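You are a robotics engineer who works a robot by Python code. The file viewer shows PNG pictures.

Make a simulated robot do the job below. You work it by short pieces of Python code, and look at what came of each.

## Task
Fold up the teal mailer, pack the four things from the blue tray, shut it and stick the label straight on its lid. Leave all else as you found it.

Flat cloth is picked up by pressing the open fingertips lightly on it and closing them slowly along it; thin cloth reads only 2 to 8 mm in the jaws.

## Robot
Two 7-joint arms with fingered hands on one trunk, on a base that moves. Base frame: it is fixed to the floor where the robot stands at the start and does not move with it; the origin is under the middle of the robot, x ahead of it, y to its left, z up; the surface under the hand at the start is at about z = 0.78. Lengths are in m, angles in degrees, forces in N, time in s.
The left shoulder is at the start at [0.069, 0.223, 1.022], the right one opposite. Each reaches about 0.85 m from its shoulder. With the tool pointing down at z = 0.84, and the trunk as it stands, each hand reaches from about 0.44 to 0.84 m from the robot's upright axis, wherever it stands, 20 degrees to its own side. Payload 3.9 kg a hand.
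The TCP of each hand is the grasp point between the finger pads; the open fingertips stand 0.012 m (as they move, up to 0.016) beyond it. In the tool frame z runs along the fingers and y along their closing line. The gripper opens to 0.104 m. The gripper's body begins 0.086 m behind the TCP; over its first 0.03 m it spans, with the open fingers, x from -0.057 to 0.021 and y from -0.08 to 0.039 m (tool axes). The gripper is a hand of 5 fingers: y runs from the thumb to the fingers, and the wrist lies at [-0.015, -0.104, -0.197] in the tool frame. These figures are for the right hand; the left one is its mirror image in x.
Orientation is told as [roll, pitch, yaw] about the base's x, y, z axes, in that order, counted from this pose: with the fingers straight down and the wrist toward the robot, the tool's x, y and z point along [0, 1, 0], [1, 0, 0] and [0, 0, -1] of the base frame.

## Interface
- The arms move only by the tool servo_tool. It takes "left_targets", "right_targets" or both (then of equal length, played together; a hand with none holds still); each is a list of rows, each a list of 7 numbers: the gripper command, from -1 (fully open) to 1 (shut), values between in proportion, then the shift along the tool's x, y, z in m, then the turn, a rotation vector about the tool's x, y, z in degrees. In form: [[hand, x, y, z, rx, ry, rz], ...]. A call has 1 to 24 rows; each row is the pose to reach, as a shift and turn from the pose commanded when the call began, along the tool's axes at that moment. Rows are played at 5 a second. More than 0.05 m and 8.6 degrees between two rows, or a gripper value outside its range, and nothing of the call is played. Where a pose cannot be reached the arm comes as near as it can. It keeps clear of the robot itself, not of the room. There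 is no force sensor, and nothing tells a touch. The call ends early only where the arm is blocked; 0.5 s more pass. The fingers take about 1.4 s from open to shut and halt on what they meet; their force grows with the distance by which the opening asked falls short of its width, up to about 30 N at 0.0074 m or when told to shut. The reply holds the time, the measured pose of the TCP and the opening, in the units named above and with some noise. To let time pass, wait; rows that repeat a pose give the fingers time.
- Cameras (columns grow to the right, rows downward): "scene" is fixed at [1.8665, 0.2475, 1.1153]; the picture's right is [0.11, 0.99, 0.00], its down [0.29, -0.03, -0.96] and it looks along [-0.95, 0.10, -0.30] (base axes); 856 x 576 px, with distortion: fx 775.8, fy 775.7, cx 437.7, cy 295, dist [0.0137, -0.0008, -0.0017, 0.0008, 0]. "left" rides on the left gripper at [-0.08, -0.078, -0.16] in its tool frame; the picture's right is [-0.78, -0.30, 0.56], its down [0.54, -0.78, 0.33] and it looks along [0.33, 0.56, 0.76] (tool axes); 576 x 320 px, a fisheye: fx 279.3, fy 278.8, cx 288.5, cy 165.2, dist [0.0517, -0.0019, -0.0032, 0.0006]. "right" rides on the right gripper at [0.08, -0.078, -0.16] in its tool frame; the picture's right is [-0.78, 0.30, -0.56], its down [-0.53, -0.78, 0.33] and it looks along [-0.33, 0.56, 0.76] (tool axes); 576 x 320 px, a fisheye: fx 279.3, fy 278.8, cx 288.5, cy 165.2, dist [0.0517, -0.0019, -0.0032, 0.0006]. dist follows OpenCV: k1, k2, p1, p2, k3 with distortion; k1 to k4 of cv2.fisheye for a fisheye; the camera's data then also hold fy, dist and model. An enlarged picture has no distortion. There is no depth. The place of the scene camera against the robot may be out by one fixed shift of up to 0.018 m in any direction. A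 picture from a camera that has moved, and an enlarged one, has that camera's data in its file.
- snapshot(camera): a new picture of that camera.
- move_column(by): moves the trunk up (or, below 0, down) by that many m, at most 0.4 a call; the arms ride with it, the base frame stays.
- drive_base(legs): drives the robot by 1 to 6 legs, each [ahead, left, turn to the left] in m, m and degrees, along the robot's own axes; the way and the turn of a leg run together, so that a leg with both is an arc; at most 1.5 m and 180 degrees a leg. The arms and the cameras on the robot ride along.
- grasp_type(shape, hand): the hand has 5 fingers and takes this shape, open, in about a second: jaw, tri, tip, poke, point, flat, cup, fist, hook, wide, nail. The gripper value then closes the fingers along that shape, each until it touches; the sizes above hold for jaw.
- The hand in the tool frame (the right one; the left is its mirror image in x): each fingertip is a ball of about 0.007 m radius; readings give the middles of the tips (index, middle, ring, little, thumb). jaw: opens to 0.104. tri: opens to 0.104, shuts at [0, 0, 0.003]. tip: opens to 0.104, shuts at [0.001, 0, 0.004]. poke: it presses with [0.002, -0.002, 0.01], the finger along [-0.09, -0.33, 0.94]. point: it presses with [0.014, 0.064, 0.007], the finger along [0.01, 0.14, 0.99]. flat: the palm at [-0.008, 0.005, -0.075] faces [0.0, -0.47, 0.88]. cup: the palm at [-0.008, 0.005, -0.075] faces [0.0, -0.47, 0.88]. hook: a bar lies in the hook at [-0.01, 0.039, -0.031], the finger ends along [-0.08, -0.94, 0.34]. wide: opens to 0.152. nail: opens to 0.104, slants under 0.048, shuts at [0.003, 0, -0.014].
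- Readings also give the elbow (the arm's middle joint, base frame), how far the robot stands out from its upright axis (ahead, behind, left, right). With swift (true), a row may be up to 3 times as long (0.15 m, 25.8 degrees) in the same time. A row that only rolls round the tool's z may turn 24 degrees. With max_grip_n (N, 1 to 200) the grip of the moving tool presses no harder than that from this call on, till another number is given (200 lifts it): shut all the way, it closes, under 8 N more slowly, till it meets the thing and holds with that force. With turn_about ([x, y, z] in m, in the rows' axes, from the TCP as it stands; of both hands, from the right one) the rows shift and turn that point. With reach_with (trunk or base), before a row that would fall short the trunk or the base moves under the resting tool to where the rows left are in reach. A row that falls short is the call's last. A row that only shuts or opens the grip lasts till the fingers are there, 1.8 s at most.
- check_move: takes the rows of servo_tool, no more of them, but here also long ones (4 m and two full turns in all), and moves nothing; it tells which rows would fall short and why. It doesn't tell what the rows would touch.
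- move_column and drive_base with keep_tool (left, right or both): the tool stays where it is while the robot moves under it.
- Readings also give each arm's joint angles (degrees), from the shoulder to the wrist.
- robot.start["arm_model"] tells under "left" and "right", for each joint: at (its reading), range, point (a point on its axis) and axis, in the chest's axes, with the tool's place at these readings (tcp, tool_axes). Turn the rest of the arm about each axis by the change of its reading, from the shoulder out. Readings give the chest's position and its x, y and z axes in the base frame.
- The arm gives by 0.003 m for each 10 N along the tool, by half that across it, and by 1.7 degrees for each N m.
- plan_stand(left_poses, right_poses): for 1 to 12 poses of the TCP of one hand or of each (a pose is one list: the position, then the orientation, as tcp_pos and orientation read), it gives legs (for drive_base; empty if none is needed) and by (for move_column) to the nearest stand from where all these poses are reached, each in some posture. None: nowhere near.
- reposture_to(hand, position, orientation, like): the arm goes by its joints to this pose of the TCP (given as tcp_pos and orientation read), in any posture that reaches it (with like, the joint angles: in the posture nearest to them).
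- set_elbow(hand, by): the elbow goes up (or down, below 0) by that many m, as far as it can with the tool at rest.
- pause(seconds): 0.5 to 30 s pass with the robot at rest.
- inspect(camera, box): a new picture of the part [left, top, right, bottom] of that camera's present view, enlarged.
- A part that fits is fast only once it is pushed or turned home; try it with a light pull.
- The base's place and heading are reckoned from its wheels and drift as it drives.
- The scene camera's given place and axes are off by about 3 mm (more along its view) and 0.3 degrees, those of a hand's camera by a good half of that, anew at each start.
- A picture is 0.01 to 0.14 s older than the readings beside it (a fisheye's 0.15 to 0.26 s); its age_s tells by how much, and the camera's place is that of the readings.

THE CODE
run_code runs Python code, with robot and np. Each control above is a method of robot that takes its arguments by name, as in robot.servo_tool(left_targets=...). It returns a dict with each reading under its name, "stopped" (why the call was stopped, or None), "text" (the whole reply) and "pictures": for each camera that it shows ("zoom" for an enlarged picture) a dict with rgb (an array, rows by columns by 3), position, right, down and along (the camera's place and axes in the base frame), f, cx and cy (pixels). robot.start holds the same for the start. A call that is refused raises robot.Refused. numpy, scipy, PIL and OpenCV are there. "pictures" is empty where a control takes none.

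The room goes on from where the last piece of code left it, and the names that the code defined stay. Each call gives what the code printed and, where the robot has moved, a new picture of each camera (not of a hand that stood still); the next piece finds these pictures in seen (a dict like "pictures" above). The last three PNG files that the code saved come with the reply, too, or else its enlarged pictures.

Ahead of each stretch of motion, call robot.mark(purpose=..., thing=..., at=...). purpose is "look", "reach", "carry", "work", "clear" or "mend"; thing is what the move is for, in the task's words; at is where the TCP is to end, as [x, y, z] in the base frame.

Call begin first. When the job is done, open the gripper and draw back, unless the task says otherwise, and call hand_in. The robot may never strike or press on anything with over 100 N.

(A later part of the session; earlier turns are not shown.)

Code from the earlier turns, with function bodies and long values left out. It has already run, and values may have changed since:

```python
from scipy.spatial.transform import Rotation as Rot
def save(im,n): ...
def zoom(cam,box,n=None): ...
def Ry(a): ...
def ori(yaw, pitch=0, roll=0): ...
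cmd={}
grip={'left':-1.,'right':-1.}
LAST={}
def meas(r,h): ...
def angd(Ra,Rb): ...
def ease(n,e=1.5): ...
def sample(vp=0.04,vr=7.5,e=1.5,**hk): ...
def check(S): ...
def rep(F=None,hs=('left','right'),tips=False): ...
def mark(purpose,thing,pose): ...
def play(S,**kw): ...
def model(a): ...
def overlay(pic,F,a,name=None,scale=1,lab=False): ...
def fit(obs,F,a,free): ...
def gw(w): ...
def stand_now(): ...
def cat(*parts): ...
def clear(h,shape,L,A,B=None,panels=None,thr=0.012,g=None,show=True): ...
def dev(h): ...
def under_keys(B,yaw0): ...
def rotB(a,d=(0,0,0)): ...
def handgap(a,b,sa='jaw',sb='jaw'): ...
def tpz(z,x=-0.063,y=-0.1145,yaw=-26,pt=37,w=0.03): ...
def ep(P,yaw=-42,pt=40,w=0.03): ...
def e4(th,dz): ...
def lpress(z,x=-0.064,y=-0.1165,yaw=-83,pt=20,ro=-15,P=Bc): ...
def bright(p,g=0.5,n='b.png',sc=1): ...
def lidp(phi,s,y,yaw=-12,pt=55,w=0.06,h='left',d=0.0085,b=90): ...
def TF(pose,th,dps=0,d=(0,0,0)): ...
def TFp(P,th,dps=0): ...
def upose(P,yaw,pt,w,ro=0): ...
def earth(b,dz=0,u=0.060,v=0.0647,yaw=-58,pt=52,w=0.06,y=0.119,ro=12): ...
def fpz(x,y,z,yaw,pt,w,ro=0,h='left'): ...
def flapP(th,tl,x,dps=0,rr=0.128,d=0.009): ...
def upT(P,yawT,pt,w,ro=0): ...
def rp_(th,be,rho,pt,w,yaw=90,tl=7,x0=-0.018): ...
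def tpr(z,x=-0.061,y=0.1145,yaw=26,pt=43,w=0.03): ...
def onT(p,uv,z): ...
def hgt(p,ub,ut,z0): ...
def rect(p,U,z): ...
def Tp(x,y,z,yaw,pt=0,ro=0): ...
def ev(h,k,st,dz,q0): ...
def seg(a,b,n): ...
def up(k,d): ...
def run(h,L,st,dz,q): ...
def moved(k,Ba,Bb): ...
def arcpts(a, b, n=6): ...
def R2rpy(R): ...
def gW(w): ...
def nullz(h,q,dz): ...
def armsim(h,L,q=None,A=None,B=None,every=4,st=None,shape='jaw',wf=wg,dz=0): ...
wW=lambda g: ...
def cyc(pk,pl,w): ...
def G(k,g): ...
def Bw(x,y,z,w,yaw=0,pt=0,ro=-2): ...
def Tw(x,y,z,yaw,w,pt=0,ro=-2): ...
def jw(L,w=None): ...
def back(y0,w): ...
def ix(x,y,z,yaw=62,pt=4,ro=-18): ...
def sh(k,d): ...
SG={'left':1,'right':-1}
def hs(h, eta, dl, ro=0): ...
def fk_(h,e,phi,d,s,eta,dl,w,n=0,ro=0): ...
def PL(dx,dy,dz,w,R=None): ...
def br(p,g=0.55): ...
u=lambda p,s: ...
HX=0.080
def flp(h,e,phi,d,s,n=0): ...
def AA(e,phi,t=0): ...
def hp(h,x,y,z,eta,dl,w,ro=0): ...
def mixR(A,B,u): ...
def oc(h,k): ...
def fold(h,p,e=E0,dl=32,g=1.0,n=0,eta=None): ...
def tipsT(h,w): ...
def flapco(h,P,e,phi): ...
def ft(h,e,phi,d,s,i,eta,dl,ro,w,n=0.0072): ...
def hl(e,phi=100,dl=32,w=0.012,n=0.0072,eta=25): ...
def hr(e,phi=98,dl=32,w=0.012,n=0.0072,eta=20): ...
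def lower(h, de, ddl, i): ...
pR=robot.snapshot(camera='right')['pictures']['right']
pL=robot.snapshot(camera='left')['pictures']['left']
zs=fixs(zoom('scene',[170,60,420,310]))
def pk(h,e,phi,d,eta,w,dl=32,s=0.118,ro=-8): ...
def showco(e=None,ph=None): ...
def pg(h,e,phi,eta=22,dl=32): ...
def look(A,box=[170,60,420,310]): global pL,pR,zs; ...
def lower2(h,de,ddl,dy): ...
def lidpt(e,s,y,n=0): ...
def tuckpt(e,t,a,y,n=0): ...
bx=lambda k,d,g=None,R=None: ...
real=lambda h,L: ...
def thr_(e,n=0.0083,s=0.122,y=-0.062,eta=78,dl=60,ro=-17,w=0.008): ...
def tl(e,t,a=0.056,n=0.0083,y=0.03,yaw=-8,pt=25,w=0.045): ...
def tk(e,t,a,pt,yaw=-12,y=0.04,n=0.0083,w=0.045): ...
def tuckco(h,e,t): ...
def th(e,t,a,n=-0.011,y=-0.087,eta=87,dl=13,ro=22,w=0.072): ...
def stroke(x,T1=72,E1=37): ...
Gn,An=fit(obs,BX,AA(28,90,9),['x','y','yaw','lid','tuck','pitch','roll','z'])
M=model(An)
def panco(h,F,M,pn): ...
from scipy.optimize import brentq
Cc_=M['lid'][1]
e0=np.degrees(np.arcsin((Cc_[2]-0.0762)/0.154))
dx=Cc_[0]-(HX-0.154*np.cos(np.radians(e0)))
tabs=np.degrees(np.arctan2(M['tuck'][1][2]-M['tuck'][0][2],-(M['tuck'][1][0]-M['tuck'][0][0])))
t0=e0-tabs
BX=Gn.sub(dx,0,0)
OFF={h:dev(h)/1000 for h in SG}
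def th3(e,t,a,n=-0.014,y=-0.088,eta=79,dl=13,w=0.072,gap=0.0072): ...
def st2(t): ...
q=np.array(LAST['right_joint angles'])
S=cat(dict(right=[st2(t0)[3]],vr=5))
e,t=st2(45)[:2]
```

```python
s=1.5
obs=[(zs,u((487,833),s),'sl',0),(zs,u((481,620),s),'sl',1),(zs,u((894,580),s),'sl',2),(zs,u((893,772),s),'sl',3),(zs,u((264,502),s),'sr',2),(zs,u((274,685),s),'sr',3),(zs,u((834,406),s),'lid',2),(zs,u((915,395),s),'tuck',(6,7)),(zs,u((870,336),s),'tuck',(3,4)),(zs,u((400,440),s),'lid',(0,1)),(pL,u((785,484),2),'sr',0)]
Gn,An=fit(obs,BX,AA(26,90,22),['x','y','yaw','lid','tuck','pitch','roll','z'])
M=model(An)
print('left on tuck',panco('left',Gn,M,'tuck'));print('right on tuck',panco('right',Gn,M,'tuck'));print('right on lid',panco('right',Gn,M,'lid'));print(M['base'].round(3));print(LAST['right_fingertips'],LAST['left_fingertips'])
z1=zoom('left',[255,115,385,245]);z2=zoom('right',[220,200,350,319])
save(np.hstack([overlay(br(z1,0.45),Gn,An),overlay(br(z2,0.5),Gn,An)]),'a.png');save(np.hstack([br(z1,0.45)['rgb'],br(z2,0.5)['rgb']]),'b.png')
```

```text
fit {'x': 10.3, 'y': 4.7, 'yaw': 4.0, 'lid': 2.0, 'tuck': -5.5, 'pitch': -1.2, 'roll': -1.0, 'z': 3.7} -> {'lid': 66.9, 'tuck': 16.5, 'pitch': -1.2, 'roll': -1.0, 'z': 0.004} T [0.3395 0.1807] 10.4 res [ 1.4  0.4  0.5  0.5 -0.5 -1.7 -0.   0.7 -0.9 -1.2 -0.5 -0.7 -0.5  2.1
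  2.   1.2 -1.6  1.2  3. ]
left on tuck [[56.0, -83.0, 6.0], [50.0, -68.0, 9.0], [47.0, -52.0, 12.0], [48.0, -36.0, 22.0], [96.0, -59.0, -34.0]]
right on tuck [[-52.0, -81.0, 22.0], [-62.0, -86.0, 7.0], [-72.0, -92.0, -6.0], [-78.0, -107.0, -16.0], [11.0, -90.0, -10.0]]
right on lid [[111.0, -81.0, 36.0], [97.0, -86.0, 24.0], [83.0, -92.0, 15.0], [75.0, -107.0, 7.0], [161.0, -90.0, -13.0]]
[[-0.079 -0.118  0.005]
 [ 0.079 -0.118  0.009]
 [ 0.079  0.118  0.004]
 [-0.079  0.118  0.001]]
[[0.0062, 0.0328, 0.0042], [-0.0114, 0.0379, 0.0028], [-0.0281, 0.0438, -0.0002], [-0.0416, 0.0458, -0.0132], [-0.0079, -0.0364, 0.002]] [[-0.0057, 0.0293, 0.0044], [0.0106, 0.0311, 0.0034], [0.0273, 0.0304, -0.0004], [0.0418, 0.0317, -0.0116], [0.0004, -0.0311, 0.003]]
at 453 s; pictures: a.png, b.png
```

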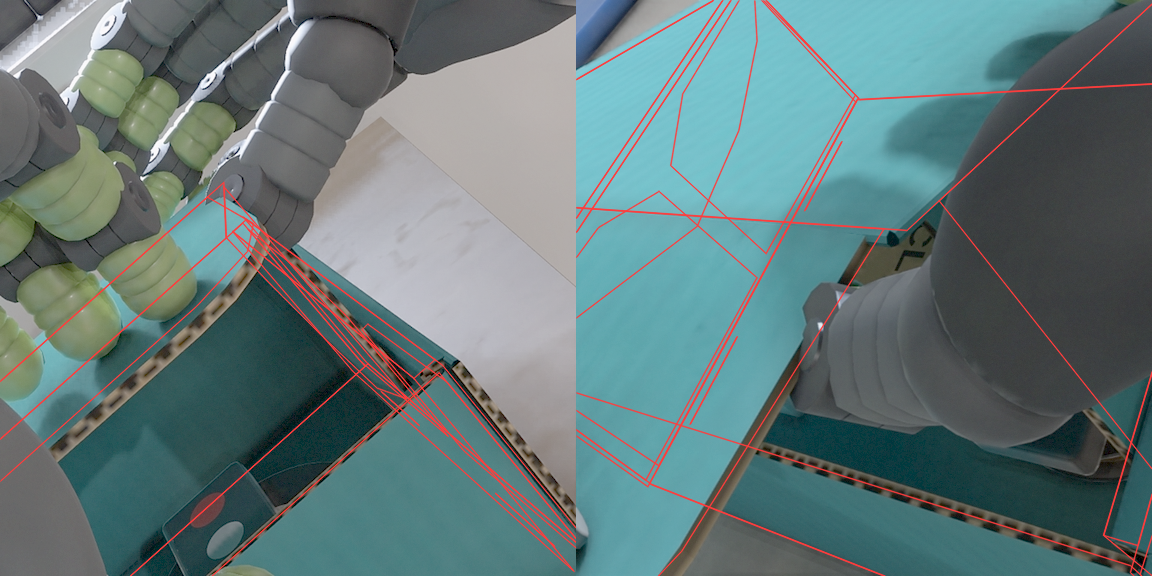

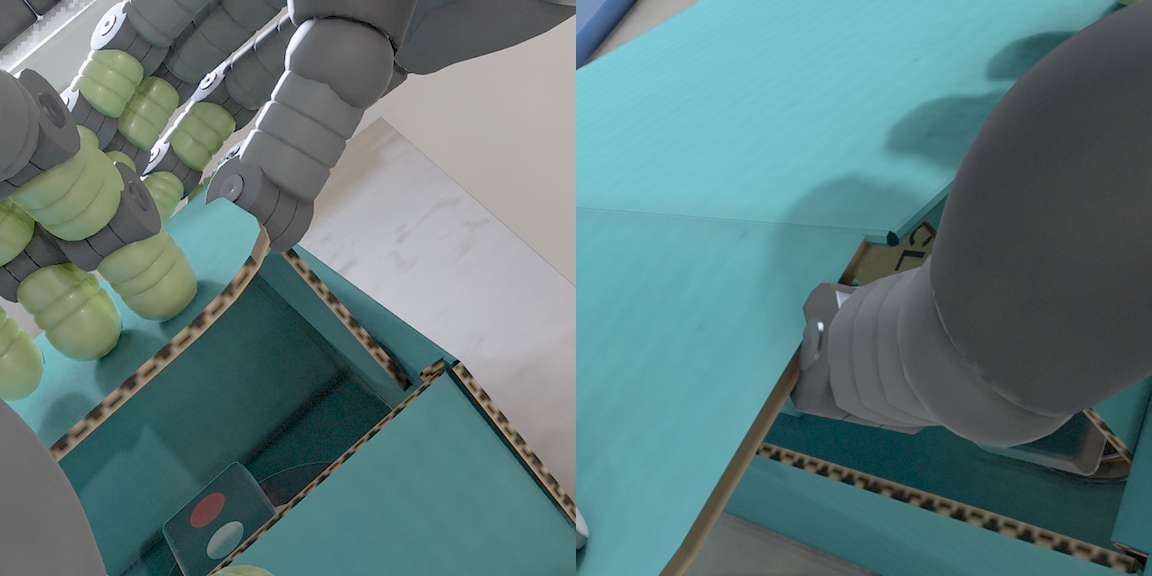

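```python
def state_from(Gn,An):
    M=model(An);C=M['lid'][1]+(M['lid'][2]-M['lid'][1])*0.1
    e=np.degrees(np.arcsin((C[2]-0.0762)/0.154));dx=C[0]-(HX-0.154*np.cos(np.radians(e)))
    d=M['tuck'][1]-M['tuck'][0];return Gn.sub(dx,0,0),e,e-np.degrees(np.arctan2(d[2],-d[0]))
BX,e1,t1=state_from(Gn,An);print(e1,t1,tuckco('left',e1,t1),tuckco('right',e1,t1))
def incr(e1,t1,e2,t2,dpt,daL=0,daR=0,dgap=0):
    out={}
    p,R=meas(LAST,'left');tip=np.array(LAST['left_fingertips'][1]);a,y,n=np.array(tuckco('left',e1,t1)[1])/1000
    d=tuckpt(e2,t2,a+daL,y,n)-tuckpt(e1,t1,a,y,n);Rc=cmd['left'][1];Rn=BX.R@Ry(-dpt)@BX.R.T@Rc
    out['left']=(cmd['left'][0]+Rc@tip+BX.R@d-Rn@tip,Rn,grip['left'])
    p,R=meas(LAST,'right');F=np.array(LAST['right_fingertips']);P=BX.l(p+F@R.T);a,y,n=np.array(tuckco('right',e1,t1)[4])/1000;a+=0.006
    Q0=tuckpt(e1,t1,a,y,n);Q1=tuckpt(e2,t2,a+daR,y,n);nl=lambda e,X:(X-lidpt(e,0,0))@(lidpt(e,0,0,1)-lidpt(e,0,0))
    g0=nl(e1,P[3]);ang=brentq(lambda w:nl(e2,Q1+Ry(w)@(P[3]-Q0))-g0-dgap,-40,40)
    Rc=cmd['right'][1];loc=R.T@(BX.w(Q0)-p);Rn=BX.R@Ry(ang)@BX.R.T@Rc
    out['right']=(cmd['right'][0]+Rc@loc+BX.R@(Q1-Q0)-Rn@loc,Rn,grip['right']);return out
xs=ease(7,1.5);K=[incr(e1,t1,e1+5*x,t1+32*x,20*x,0.003*x,0.002*x,-0.001*x) for x in xs]
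S={h:[k[h] for k in K] for h in SG}
for h in SG: print(h,((S[h][-1][0]-cmd[h][0])@BX.R*1000).round(1),angd(S[h][-1][1],cmd[h][1]));armsim(h,S[h],every=0)
print(handgap(S['left'][-1],S['right'][-1]))
mark('work','teal mailer tuck flap',S['left'][-1])
r=play(S);rep(BX);e,t=e1+5,t1+32;print(e,t,tuckco('left',e,t));print(tuckco('right',e,t),LAST['right_fingertips']);look(AA(e,90,t),[190,90,420,300])
```

```text
25.665682254050527 19.27458013013837 [[56.0, -81.0, 6.0], [50.0, -66.0, 8.0], [47.0, -49.0, 11.0], [48.0, -34.0, 21.0], [96.0, -57.0, -34.0]] [[-52.0, -79.0, 22.0], [-62.0, -83.0, 7.0], [-72.0, -90.0, -6.0], [-78.0, -105.0, -15.0], [11.0, -88.0, -10.0]]
left [  9.8  -0.  -21.9] 20.0
 => left rows 7 margin 25 err 0.000 sign 163 box 134 table 60 jump 4
right [10.5  0.   2.5] 1.8144147578004448
 => right rows 7 margin 42 err 0.000 sign 563 box 134 table 9000 jump 2
(33, 'fing', 'thumb')
left t 454.8 tcp [-129.9  -65.3  118.7] dev mm [ 0.1 -1.4  4.8] deg 0.8 w 0.0445 q [ 53  15 -90 111 -44 -85  79] elb [0.02 0.45 0.14]
right t 454.8 tcp [-24.3 -84.4 150.3] dev mm [-1.3 -2.7 -2.7] deg 1.3 w 0.0719 q [ 47  27 -36  70 120 -48  -2] elb [-0.02 -0.2   0.15]
30.665682254050527 51.274580130138375 [[62.0, -81.0, 9.0], [56.0, -65.0, 9.0], [53.0, -49.0, 12.0], [52.0, -33.0, 21.0], [107.0, -56.0, -27.0]]
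[[-67.0, -77.0, -18.0], [-65.0, -81.0, -35.0], [-62.0, -88.0, -50.0], [-63.0, -103.0, -60.0], [20.0, -87.0, -16.0]] [[0.0064, 0.0419, 0.0041], [-0.0112, 0.0434, 0.0035], [-0.0281, 0.0438, -0.0002], [-0.0411, 0.0458, -0.013], [-0.011, -0.0438, 0.0018]]
at 455 s; pictures: scene, right, left, rl.png, s.png
```

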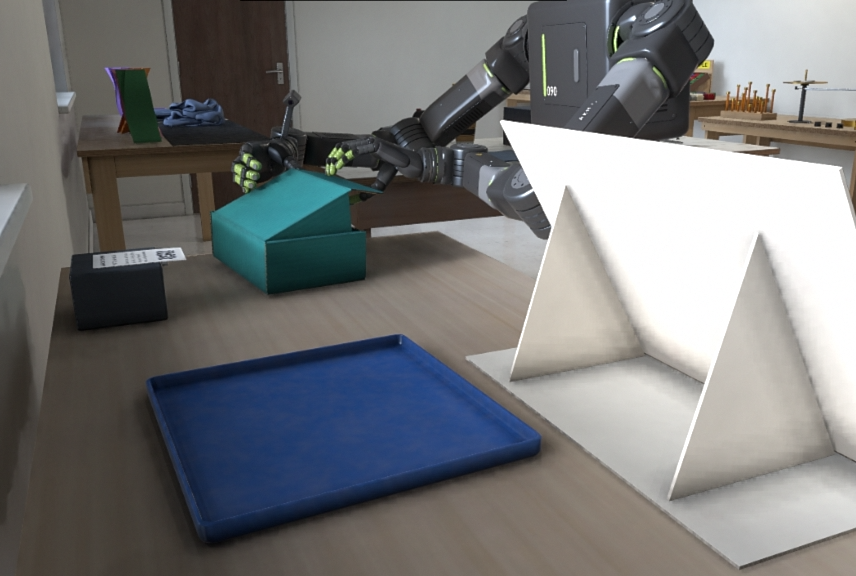

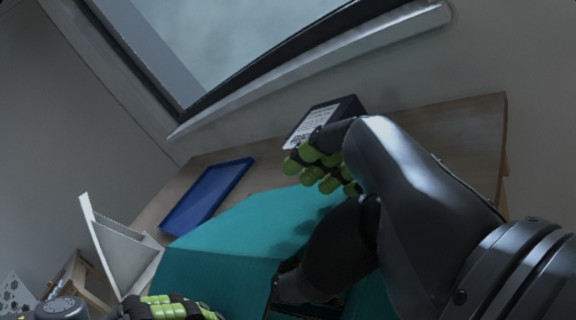

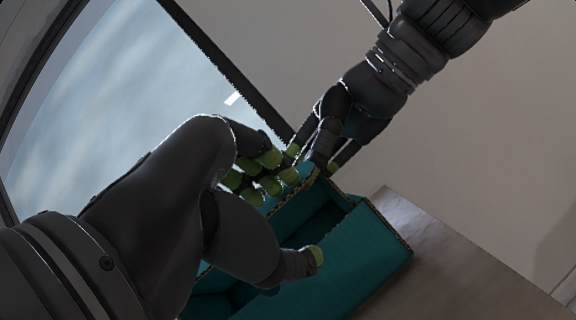

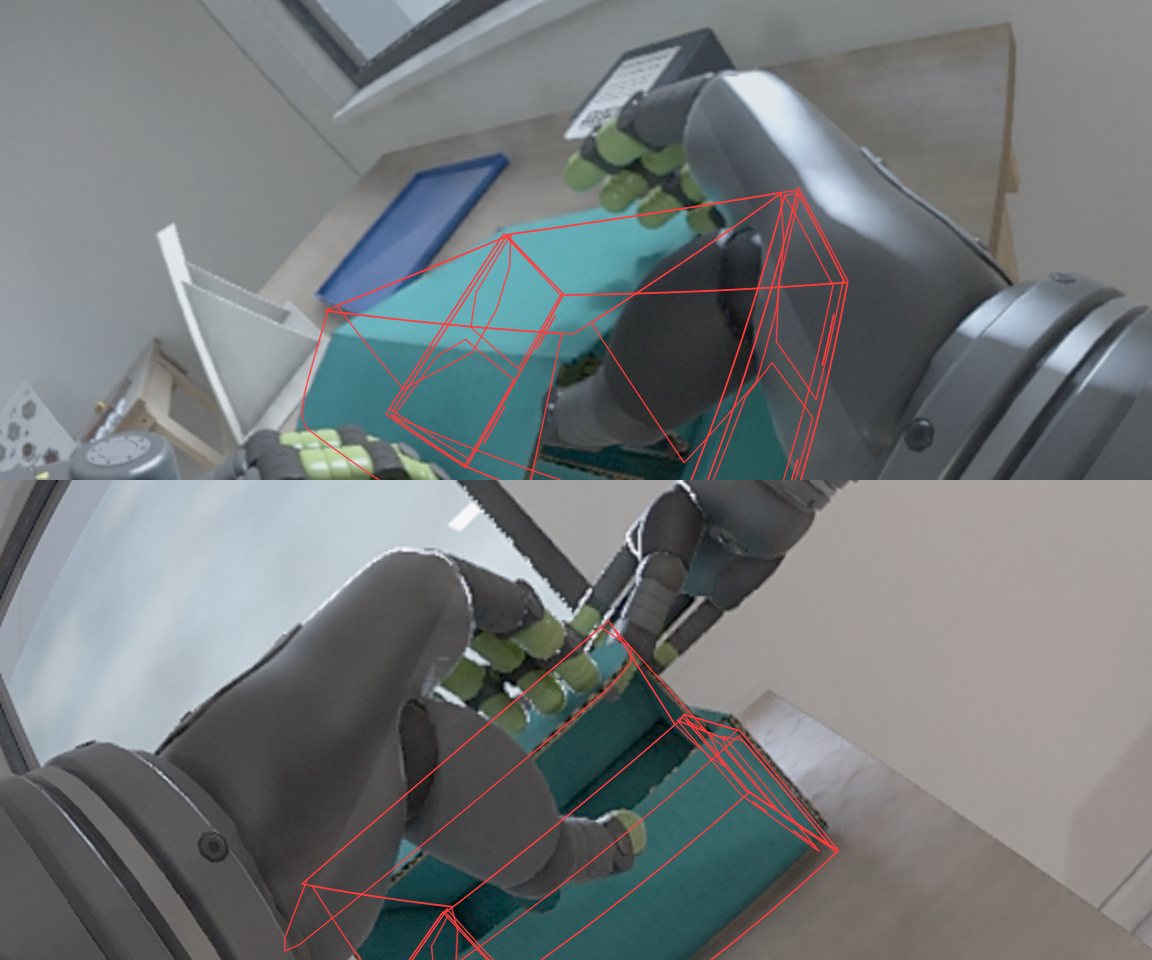

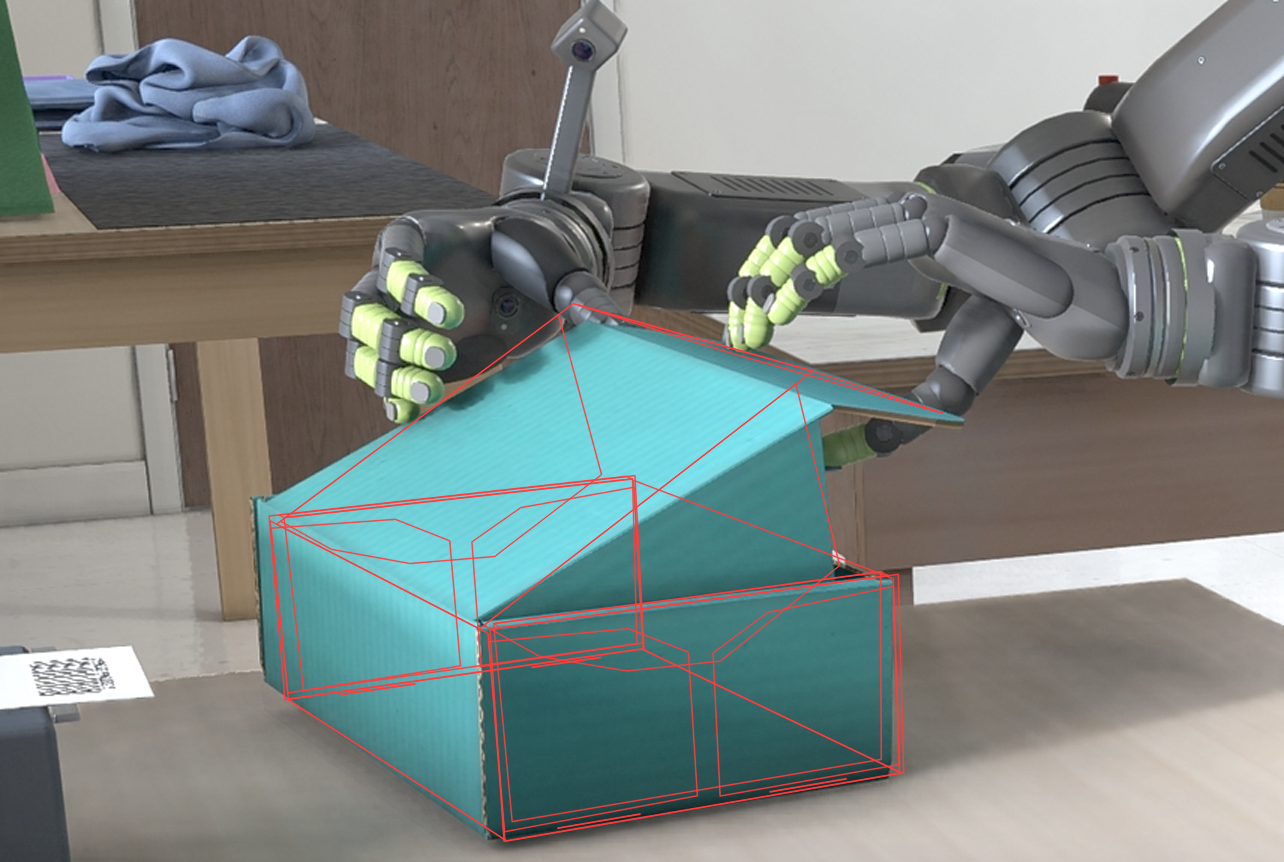

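```python
s=1.5
obs=[(zs,u((488,839),s),'sl',0),(zs,u((479,626),s),'sl',1),(zs,u((892,579),s),'sl',2),(zs,u((891,772),s),'sl',3),(zs,u((253,498),s),'sr',2),(zs,u((263,679),s),'sr',3),(zs,u((832,409),s),'lid',2),(zs,u((920,419),s),'tuck',(6,7)),(zs,u((810,361),s),'tuck',(3,4)),(zs,u((400,433),s),'lid',(0,1)),(pL,u((828,508),2),'sr',0),(pR,u((572,521),2),'lid',1)]
Gn,An=fit(obs,BX,AA(25,90,42),['x','y','yaw','lid','tuck','pitch','roll','z'])
M=model(An)
print('left on tuck',panco('left',Gn,M,'tuck'));print('right on tuck',panco('right',Gn,M,'tuck'));print('right on lid',panco('right',Gn,M,'lid'));print(M['base'].round(3))
z1=zoom('left',[255,115,385,245]);z2=zoom('right',[220,200,350,319])
save(np.hstack([br(z1,0.45)['rgb'],br(z2,0.5)['rgb']]),'b.png');overlay(br(zs,0.7),Gn,An,'s.png',1.5)
```

```text
fit {'x': 5.3, 'y': -1.8, 'yaw': 0.5, 'lid': 0.9, 'tuck': -9.8, 'pitch': -0.6, 'roll': -2.0, 'z': 4.4} -> {'lid': 66.8, 'tuck': 32.2, 'pitch': -0.6, 'roll': -2.0, 'z': 0.004} T [0.3407 0.179 ] 10.9 res [ 0.9 -0.1  0.8  0.5 -0.7 -0.9 -0.3  0.6  0.7 -1.4  1.4 -0.3 -0.8  1.5
  0.6  0.4 -2.3 -0.1  2.2  1.8 -0.8]
left on tuck [[58.0, -83.0, 4.0], [52.0, -67.0, 6.0], [49.0, -51.0, 10.0], [50.0, -36.0, 20.0], [94.0, -56.0, -39.0]]
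right on tuck [[-74.0, -80.0, 5.0], [-75.0, -84.0, -12.0], [-76.0, -91.0, -28.0], [-78.0, -106.0, -39.0], [12.0, -89.0, -11.0]]
right on lid [[94.0, -80.0, 43.0], [84.0, -84.0, 30.0], [75.0, -91.0, 17.0], [67.0, -106.0, 9.0], [158.0, -89.0, -16.0]]
[[-0.079 -0.118  0.009]
 [ 0.079 -0.118  0.011]
 [ 0.079  0.118  0.002]
 [-0.079  0.118  0.001]]
at 455 s; pictures: b.png, s.png
```

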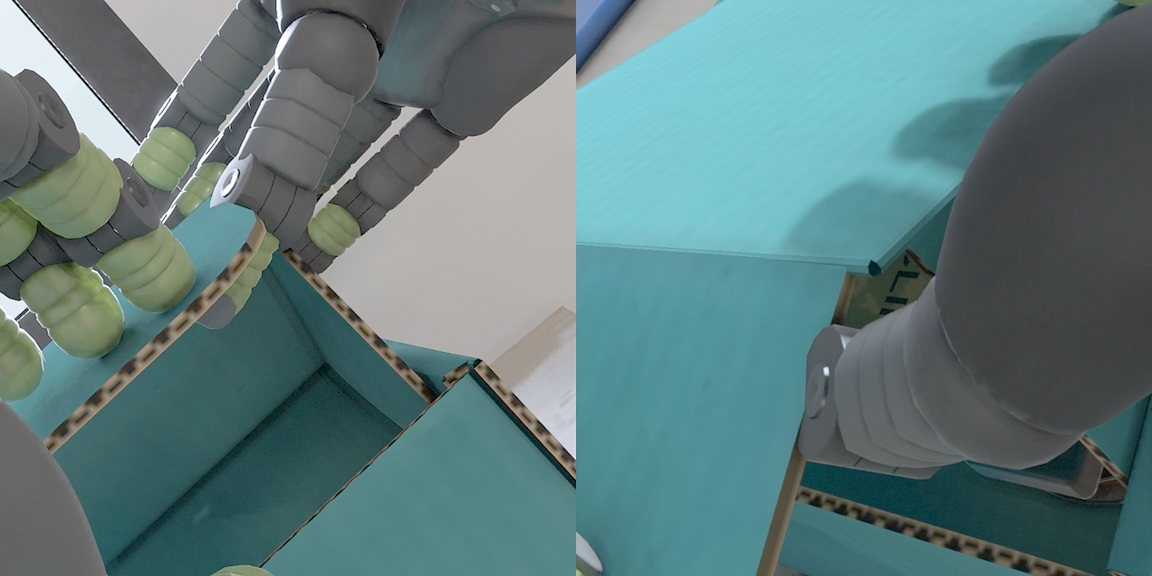

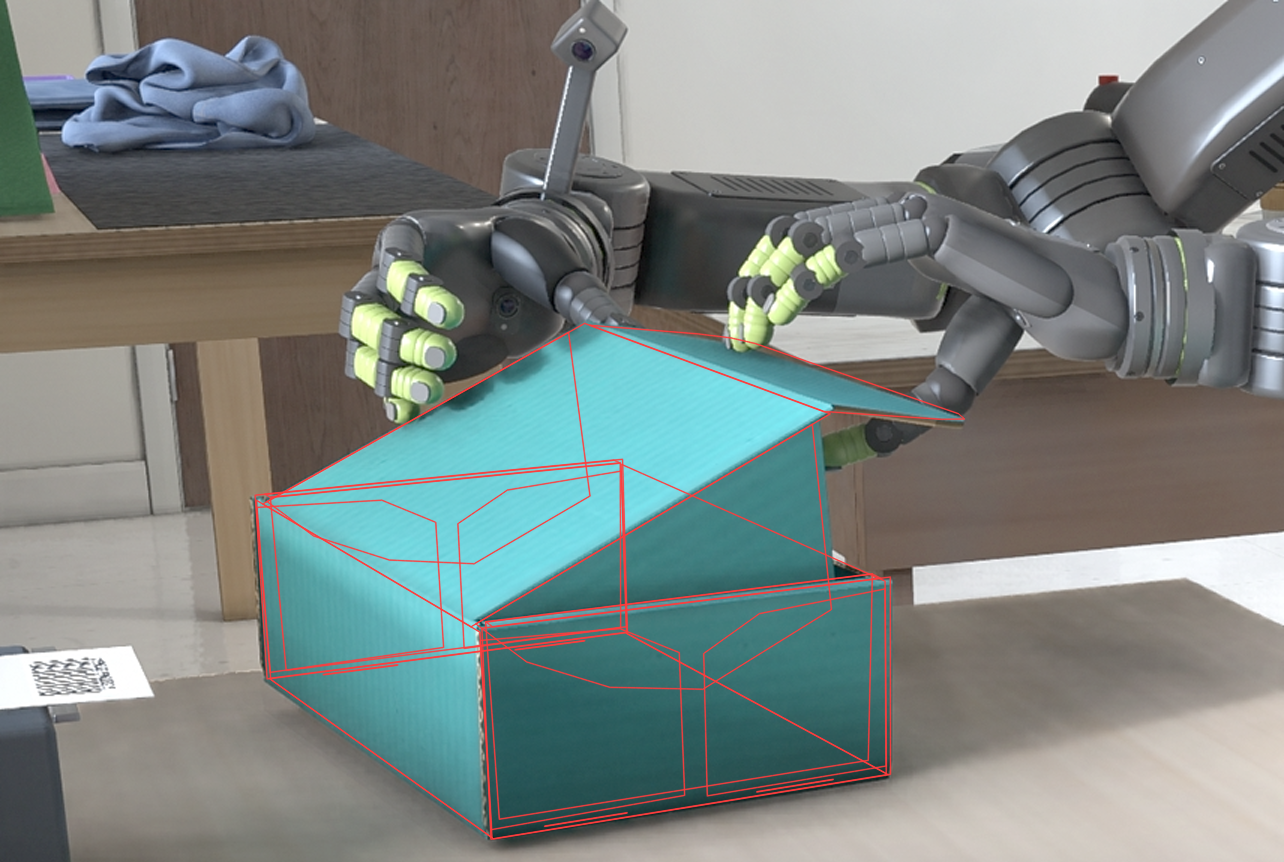

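```python
def rotp(h,k,i,rv,d):
    # turn hand h about its fingertip i by rotation vector rv (box axes), and shift
    tip=np.array(LAST[h+'_fingertips'][i]);Rn=BX.R@Rot.from_rotvec(np.radians(rv)).as_matrix()@BX.R.T@k[1]
    return (k[0]+k[1]@tip+BX.R@np.array(d,float)-Rn@tip,Rn,grip[h])
kl=rotp('left',cmd['left'],1,[0,0,0],[-0.002,0,0.019]);kr=rotp('right',cmd['right'],3,[0,-7,0],[0,0,-0.002])
p=lambda h,k,i:(BX.l(k[0]+k[1]@np.array(LAST[h+'_fingertips'][i]))*1000).round(1)
print(p('right',cmd['right'],4),p('right',kr,4));assert p('right',kr,4)[2]<p('right',cmd['right'],4)[2]
mark('mend','teal mailer tuck flap',kl)
r=play(sample(left=[kl],right=[kr],vp=0.007));rep(BX);print(LAST['right_fingertips']);look(AA(24,90,19),[190,90,420,300])
```

```text
[-64.9 -84.8 136.4] [-66.  -84.8 122.9]
left t 456.2 tcp [-130.3  -65.6  133.4] dev mm [ 1.7 -1.7  0.5] deg 0.2 w 0.042 q [ 54  14 -89 113 -41 -86  77] elb [0.02 0.45 0.15]
right t 456.2 tcp [-29.5 -86.3 143.8] dev mm [-3.1 -4.5 -0.7] deg 0.5 w 0.0717 q [ 44  25 -32  69 122 -49 -10] elb [-0.03 -0.2   0.13]
[[0.0051, 0.0432, 0.0036], [-0.0112, 0.0434, 0.0035], [-0.0281, 0.0438, -0.0002], [-0.0428, 0.0451, -0.0128], [0.0013, -0.0437, 0.0024]]
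at 456 s; pictures: scene, right, left, rl.png, s.png
```

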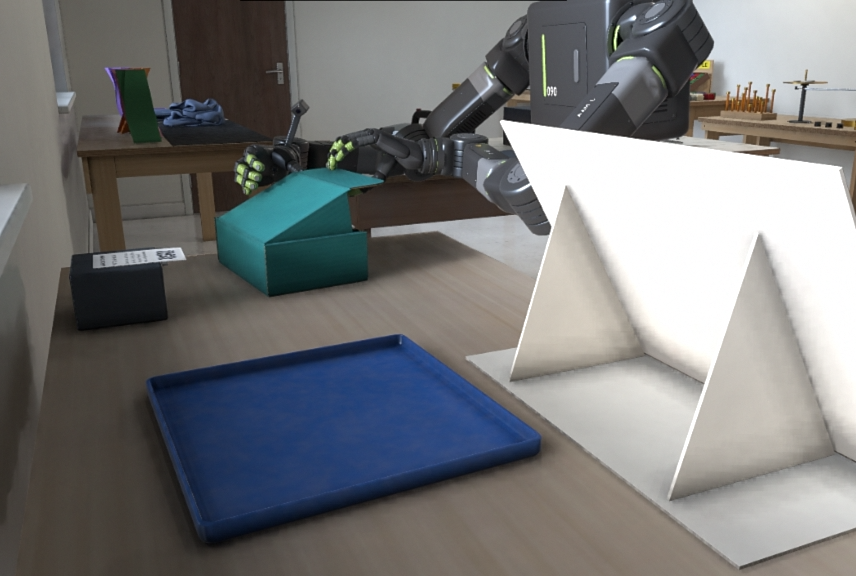

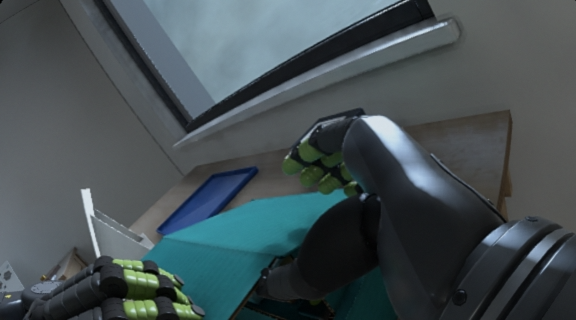

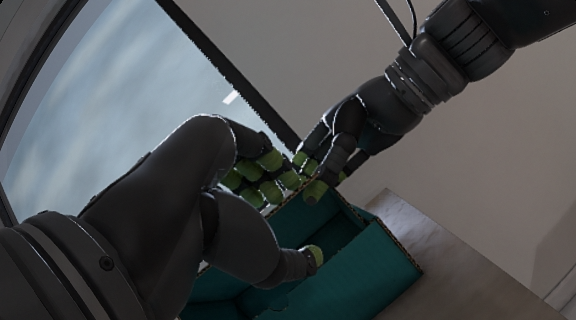

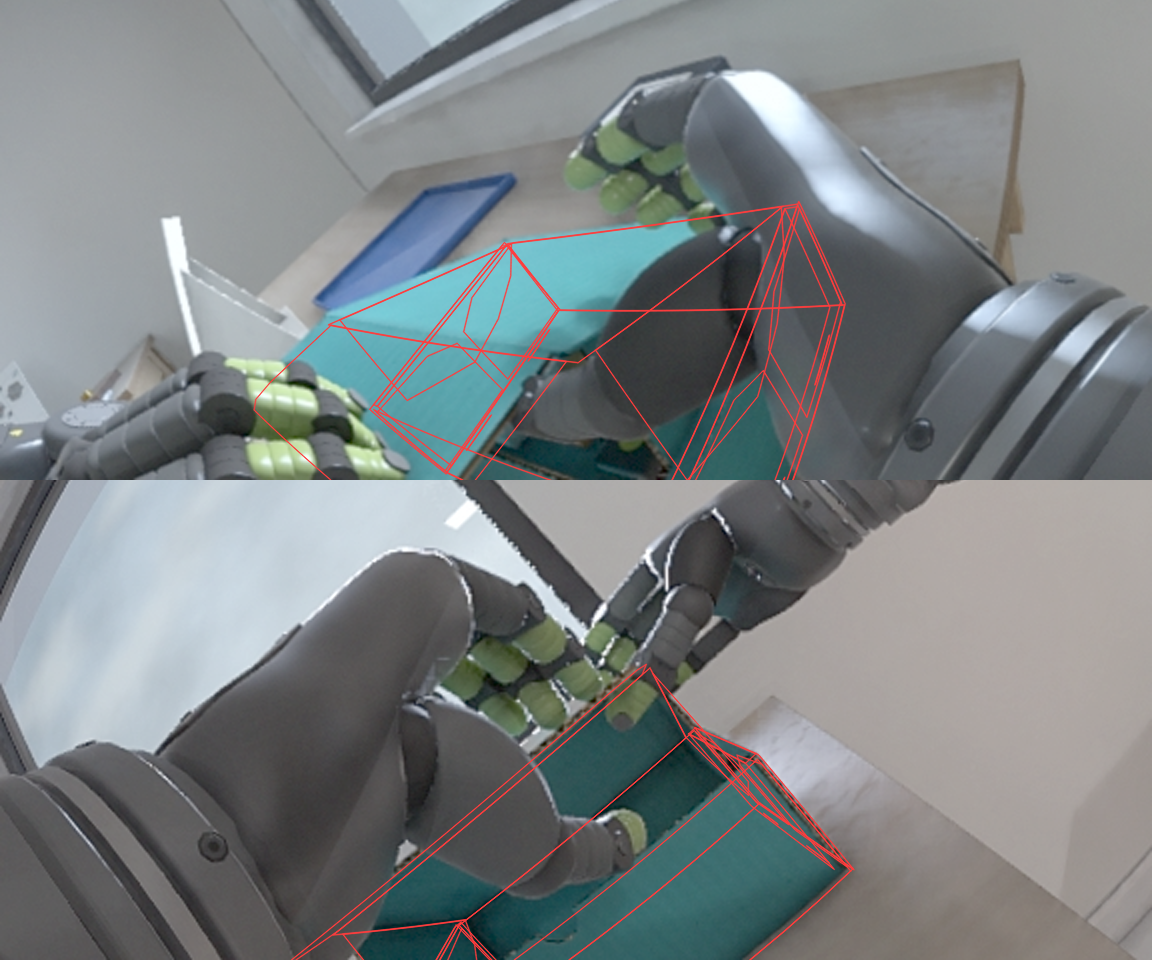

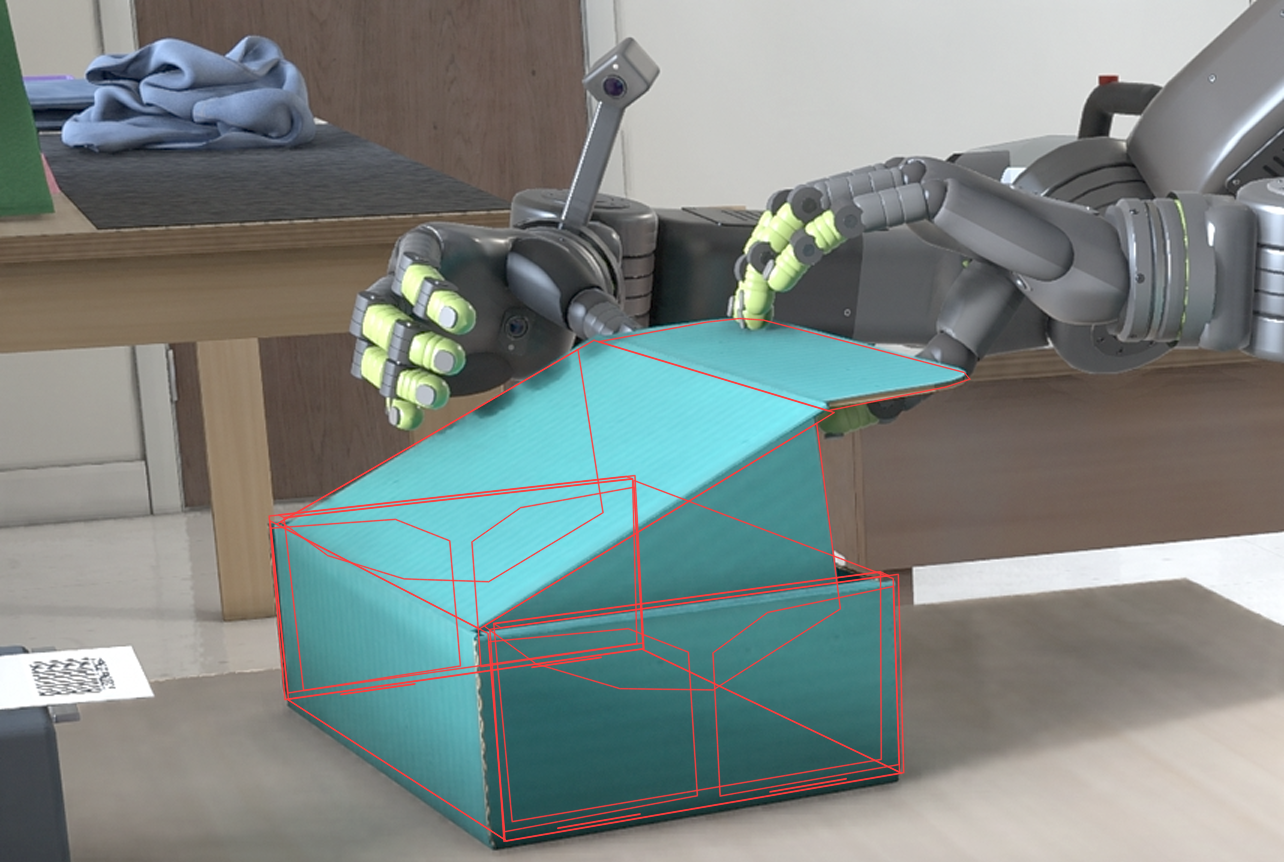

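```python
s=1.5
obs=[(zs,u((494,847),s),'sl',0),(zs,u((479,636),s),'sl',1),(zs,u((895,583),s),'sl',2),(zs,u((899,776),s),'sl',3),(zs,u((271,524),s),'sr',2),(zs,u((286,703),s),'sr',3),(zs,u((828,406),s),'lid',2),(zs,u((915,391),s),'tuck',(6,7)),(zs,u((870,340),s),'tuck',(3,4)),(zs,u((420,437),s),'lid',(0,1)),(pL,u((849,547),2),'sr',0),(pL,u((757,433),2),'sr',1),(pR,u((505,401),2),'sl',1)]
Gn,An=fit(obs,BX,dict(AA(24,90,20),pitch=0,roll=0,z=0),['x','y','yaw','lid','tuck'])
BX=Gn;ANG=dict(An);e1=180-ANG['b']-ANG['lid'];t1=ANG['tuck'];print(e1,t1,tuckco('left',e1,t1),tuckco('right',e1,t1))
OFF={'left':np.array([1.5,-1.5,0.5])/1000,'right':np.array([-2.5,-2.5,-0.7])/1000}
def pn(e,t,pt,g,a=0.050,y=-0.062,yaw=-16,n=0): return G(oc('left',(*BX.pose(tuckpt(e,t,a,y,n),ori(yaw,pt),np.array([0,0,0.003])),0)),g)
def br_(e,n=0.0075,s=0.05,y=-0.07,w=0.008):
    R=Ry(max(e,20)-39.8+4)@hs('right',76,58,-17);return oc('right',(*BX.pose(lidpt(e,s,y,n),R,tipsT('right',w)[2]),gw(w)))
q=np.array(LAST['left_joint angles'])
for e,t,pt in ((e1,t1,68),(47,t1,70),(45,45,76),(42,72,80),(28,105,55)):
    k=pn(e,t,pt,1);q,e_,m,sg,W=ev('left',k,stand_now(),0,q);print(e,t,q.round(),m.round(),'elb',W[3].round(2),'wr',W[5].round(2),handgap(k,br_(e)));clear('left','jaw',real('left',[k]),AA(e,90,t),thr=0.012)
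q=np.array([72,20,-59,91,42,-83,91.])
for e in (47,28,0):
    k=br_(e);q,e_,m,sg,W=ev('right',k,stand_now(),0,q);nn=lidpt(e,0,0,1)-lidpt(e,0,0);P=BX.l(k[0]+BX.R@OFF['right']+tipsT('right',0.008)@k[1].T)
    print(e,q.round(),m.round(),e_.round(4),((P-lidpt(e,0,0))@nn*1000).round(),(P[:,1]*1000).round());clear('right','jaw',real('right',[k]),AA(e,90,90),thr=0.006)
```

```text
fit {'x': 1.8, 'y': 1.1, 'yaw': -0.5, 'lid': -0.7, 'tuck': -1.1} -> {'lid': 66.2, 'tuck': 18.9} T [0.3367 0.1813] 9.9 res [ 1.  -1.6  1.2 -2.1 -0.4 -2.8  0.1 -0.7 -1.3 -3.2 -1.1 -1.4 -0.2  0.9
  1.6  1.   0.2  0.3  1.8 -1.   1.7  0.5 -1. ]
24.749244921534753 18.916851207471506 [[57.0, -82.0, 7.0], [53.0, -65.0, 8.0], [49.0, -51.0, 16.0], [54.0, -36.0, 25.0], [81.0, -59.0, -43.0]] [[-68.0, -80.0, 25.0], [-73.0, -84.0, 10.0], [-80.0, -91.0, -4.0], [-86.0, -106.0, -15.0], [13.0, -88.0, -8.0]]
24.749244921534753 18.916851207471506 [ 50.  15. -88. 106. -59. -84.  90.] 31.0 elb [0.   0.44 0.13] wr [0.02 0.14 0.12] (45, 'fing', 'wrist')
  0 ['tuck-fing -2']
47 18.916851207471506 [ 55.  16. -81. 107. -53. -79.  85.] 36.0 elb [0.03 0.45 0.15] wr [0.06 0.15 0.18] (62, 'fing', 'wrist')
  0 ['tuck-fing -2']
45 45 [ 51.  15. -84. 102. -65. -79.  92.] 36.0 elb [0.01 0.45 0.13] wr [0.05 0.15 0.13] (75, 'fing', 'thumb')
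  0 ['tuck-fing -2']
42 72 [ 47.  14. -85.  95. -74. -78. 100.] 37.0 elb [-0.01  0.44  0.12] wr [0.06 0.15 0.09] (78, 'fing', 'thumb')
  0 ['tuck-thumb -6']
28 105 [ 45.  14. -77. 101. -47. -73.  84.] 37.0 elb [-0.01  0.44  0.11] wr [0.06 0.15 0.13] (54, 'fing', 'thumb')
  0 ['f-thumb 10', 'lid-fing 10', 'tuck-fing -8']
47 [ 79.   7. -59.  53.  54. -75.  70.] 30.0 0.0 [29. 16.  7.  5. 17.] [-44. -55. -70. -88. -38.]
  0 ['lid-fing -2']
28 [ 69.  19. -62.  80.  37. -62.  85.] 42.0 0.0 [29. 16.  8.  5. 17.] [-44. -55. -70. -88. -38.]
  0 ['lid-fing -2']
0 [ 62.  22. -63.  87.  25. -56.  91.] 45.0 0.0 [26. 15.  7.  8. 21.] [-44. -55. -70. -88. -38.]
  0 ['lid-fing -1']
at 456 s; pictures: none, as the robot has not moved
```

```python
def br_(e,n=0.0075,s=0.05,y=-0.07,w=0.008):
    R=Ry(max(e,15)-39.8)@hs('right',76,58,-17);return oc('right',(*BX.pose(lidpt(e,s,y,n),R,tipsT('right',w)[2]),gw(w)))
c=(*cmd['right'],grip['right']);Rb=br_(47)[1]
kout=bx(c,[-0.002,-0.045,0.001])
KRb=[(BX.w([-0.002,-0.15,0.158]),mixR(c[1],Rb,0.35),gw(0.05)),(BX.w([0.045,-0.125,0.165]),mixR(c[1],Rb,0.8),gw(0.02)),br_(47,0.022,y=-0.085),br_(47,0.009)]
S6=cat(dict(right=[kout],left=[pn(e1,t1,66,gw(0.010),n=-0.002)],vp=0.015,vr=4))
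S7=cat(dict(right=[kout],left=[pn(e1,t1,66,1)]),dict(right=KRb,vp=0.028));n0=len(sample(right=[kout],left=[pn(e1,t1,66,1)])['right']);LR=S7['right'][n0:]
es=e1+(47-e1)*np.array(ease(len(LR),1.5));LL=[pn(e,t1+1,66+5*(e-e1)/(47-e1),1) for e in es]
for i,(a,b,e) in enumerate(zip(LL,LR,es)):
    cl=clear('right','jaw',real('right',[b]),AA(e,90,t1),thr=0.008,show=False)[0];print(i,round(e),handgap(a,b)[0],cl)
clear('right','jaw',real('right',S6['right']),ANG,thr=0.003);armsim('right',S6['right']+LR,every=3);check(S6)
mark('mend','teal mailer tuck flap',S6['left'][-1])
r=play(S6);r=play({'left':[pn(e1,t1,66,1.0)]},max_grip_n=20);rep(BX);print(tuckco('left',e1,t1),tuckco('right',e1,t1));look(AA(e1,90,t1),[190,90,420,300])
```

```text
0 26 66 []
1 28 76 []
2 30 85 []
3 32 92 []
4 34 99 []
5 36 103 []
6 38 103 []
7 40 98 []
8 42 91 []
9 44 82 []
10 46 69 []
11 47 54 ['lid-fing -1']
  0 ['tuck-thumb -3']
  1 ['tuck-thumb 1']
   0 [ 45  25 -31  69 120 -50 -10] m41 elb [-0.03 -0.19  0.13] wr [ 0.26 -0.13  0.15] sign568 box141
   3 [ 45  26 -27  65 119 -55 -11] m38 elb [-0.03 -0.2   0.13] wr [ 0.27 -0.16  0.15] sign602 box176
   6 [ 48  30 -30  70 109 -51   4] m42 elb [-0.03 -0.22  0.15] wr [ 0.27 -0.17  0.19] sign623 box189
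   9 [ 61  35 -46  74  86 -50  37] m45 elb [ 0.   -0.24  0.21] wr [ 0.28 -0.13  0.27] sign626 box187
   12 [ 75  26 -58  68  67 -62  61] m40 elb [ 0.05 -0.2   0.26] wr [ 0.31 -0.05  0.33] sign604 box172
   15 [ 81  11 -66  56  58 -69  72] m32 elb [ 0.08 -0.11  0.29] wr [0.32 0.06 0.33] sign514 box128
   16 [ 80  11 -67  59  57 -69  75] m34 elb [ 0.08 -0.12  0.28] wr [0.32 0.07 0.33] sign503 box121
 => right rows 17 margin 32 err 0.000 sign 503 box 121 table 247 jump 11
check(5 rows): every row is in reach
left t 459.3 tcp [-113.8  -62.7  146.9] dev mm [-0.1 -3.   0.4] deg 0.3 w 0.011 q [ 52  15 -90 107 -55 -86  89] elb [0.01 0.44 0.14]
right t 459.3 tcp [ -30.6 -130.1  145.5] dev mm [-1.1 -2.  -0. ] deg 0.4 w 0.0717 q [ 46  28 -30  64 125 -54 -13] elb [-0.03 -0.21  0.14]
[[49.0, -70.0, 10.0], [45.0, -54.0, 11.0], [43.0, -37.0, 12.0], [51.0, -21.0, 16.0], [56.0, -63.0, -2.0]] [[-67.0, -123.0, 26.0], [-73.0, -126.0, 12.0], [-79.0, -134.0, -3.0], [-86.0, -149.0, -13.0], [13.0, -129.0, -8.0]]
at 459 s; pictures: scene, right, left, rl.png, s.png
```

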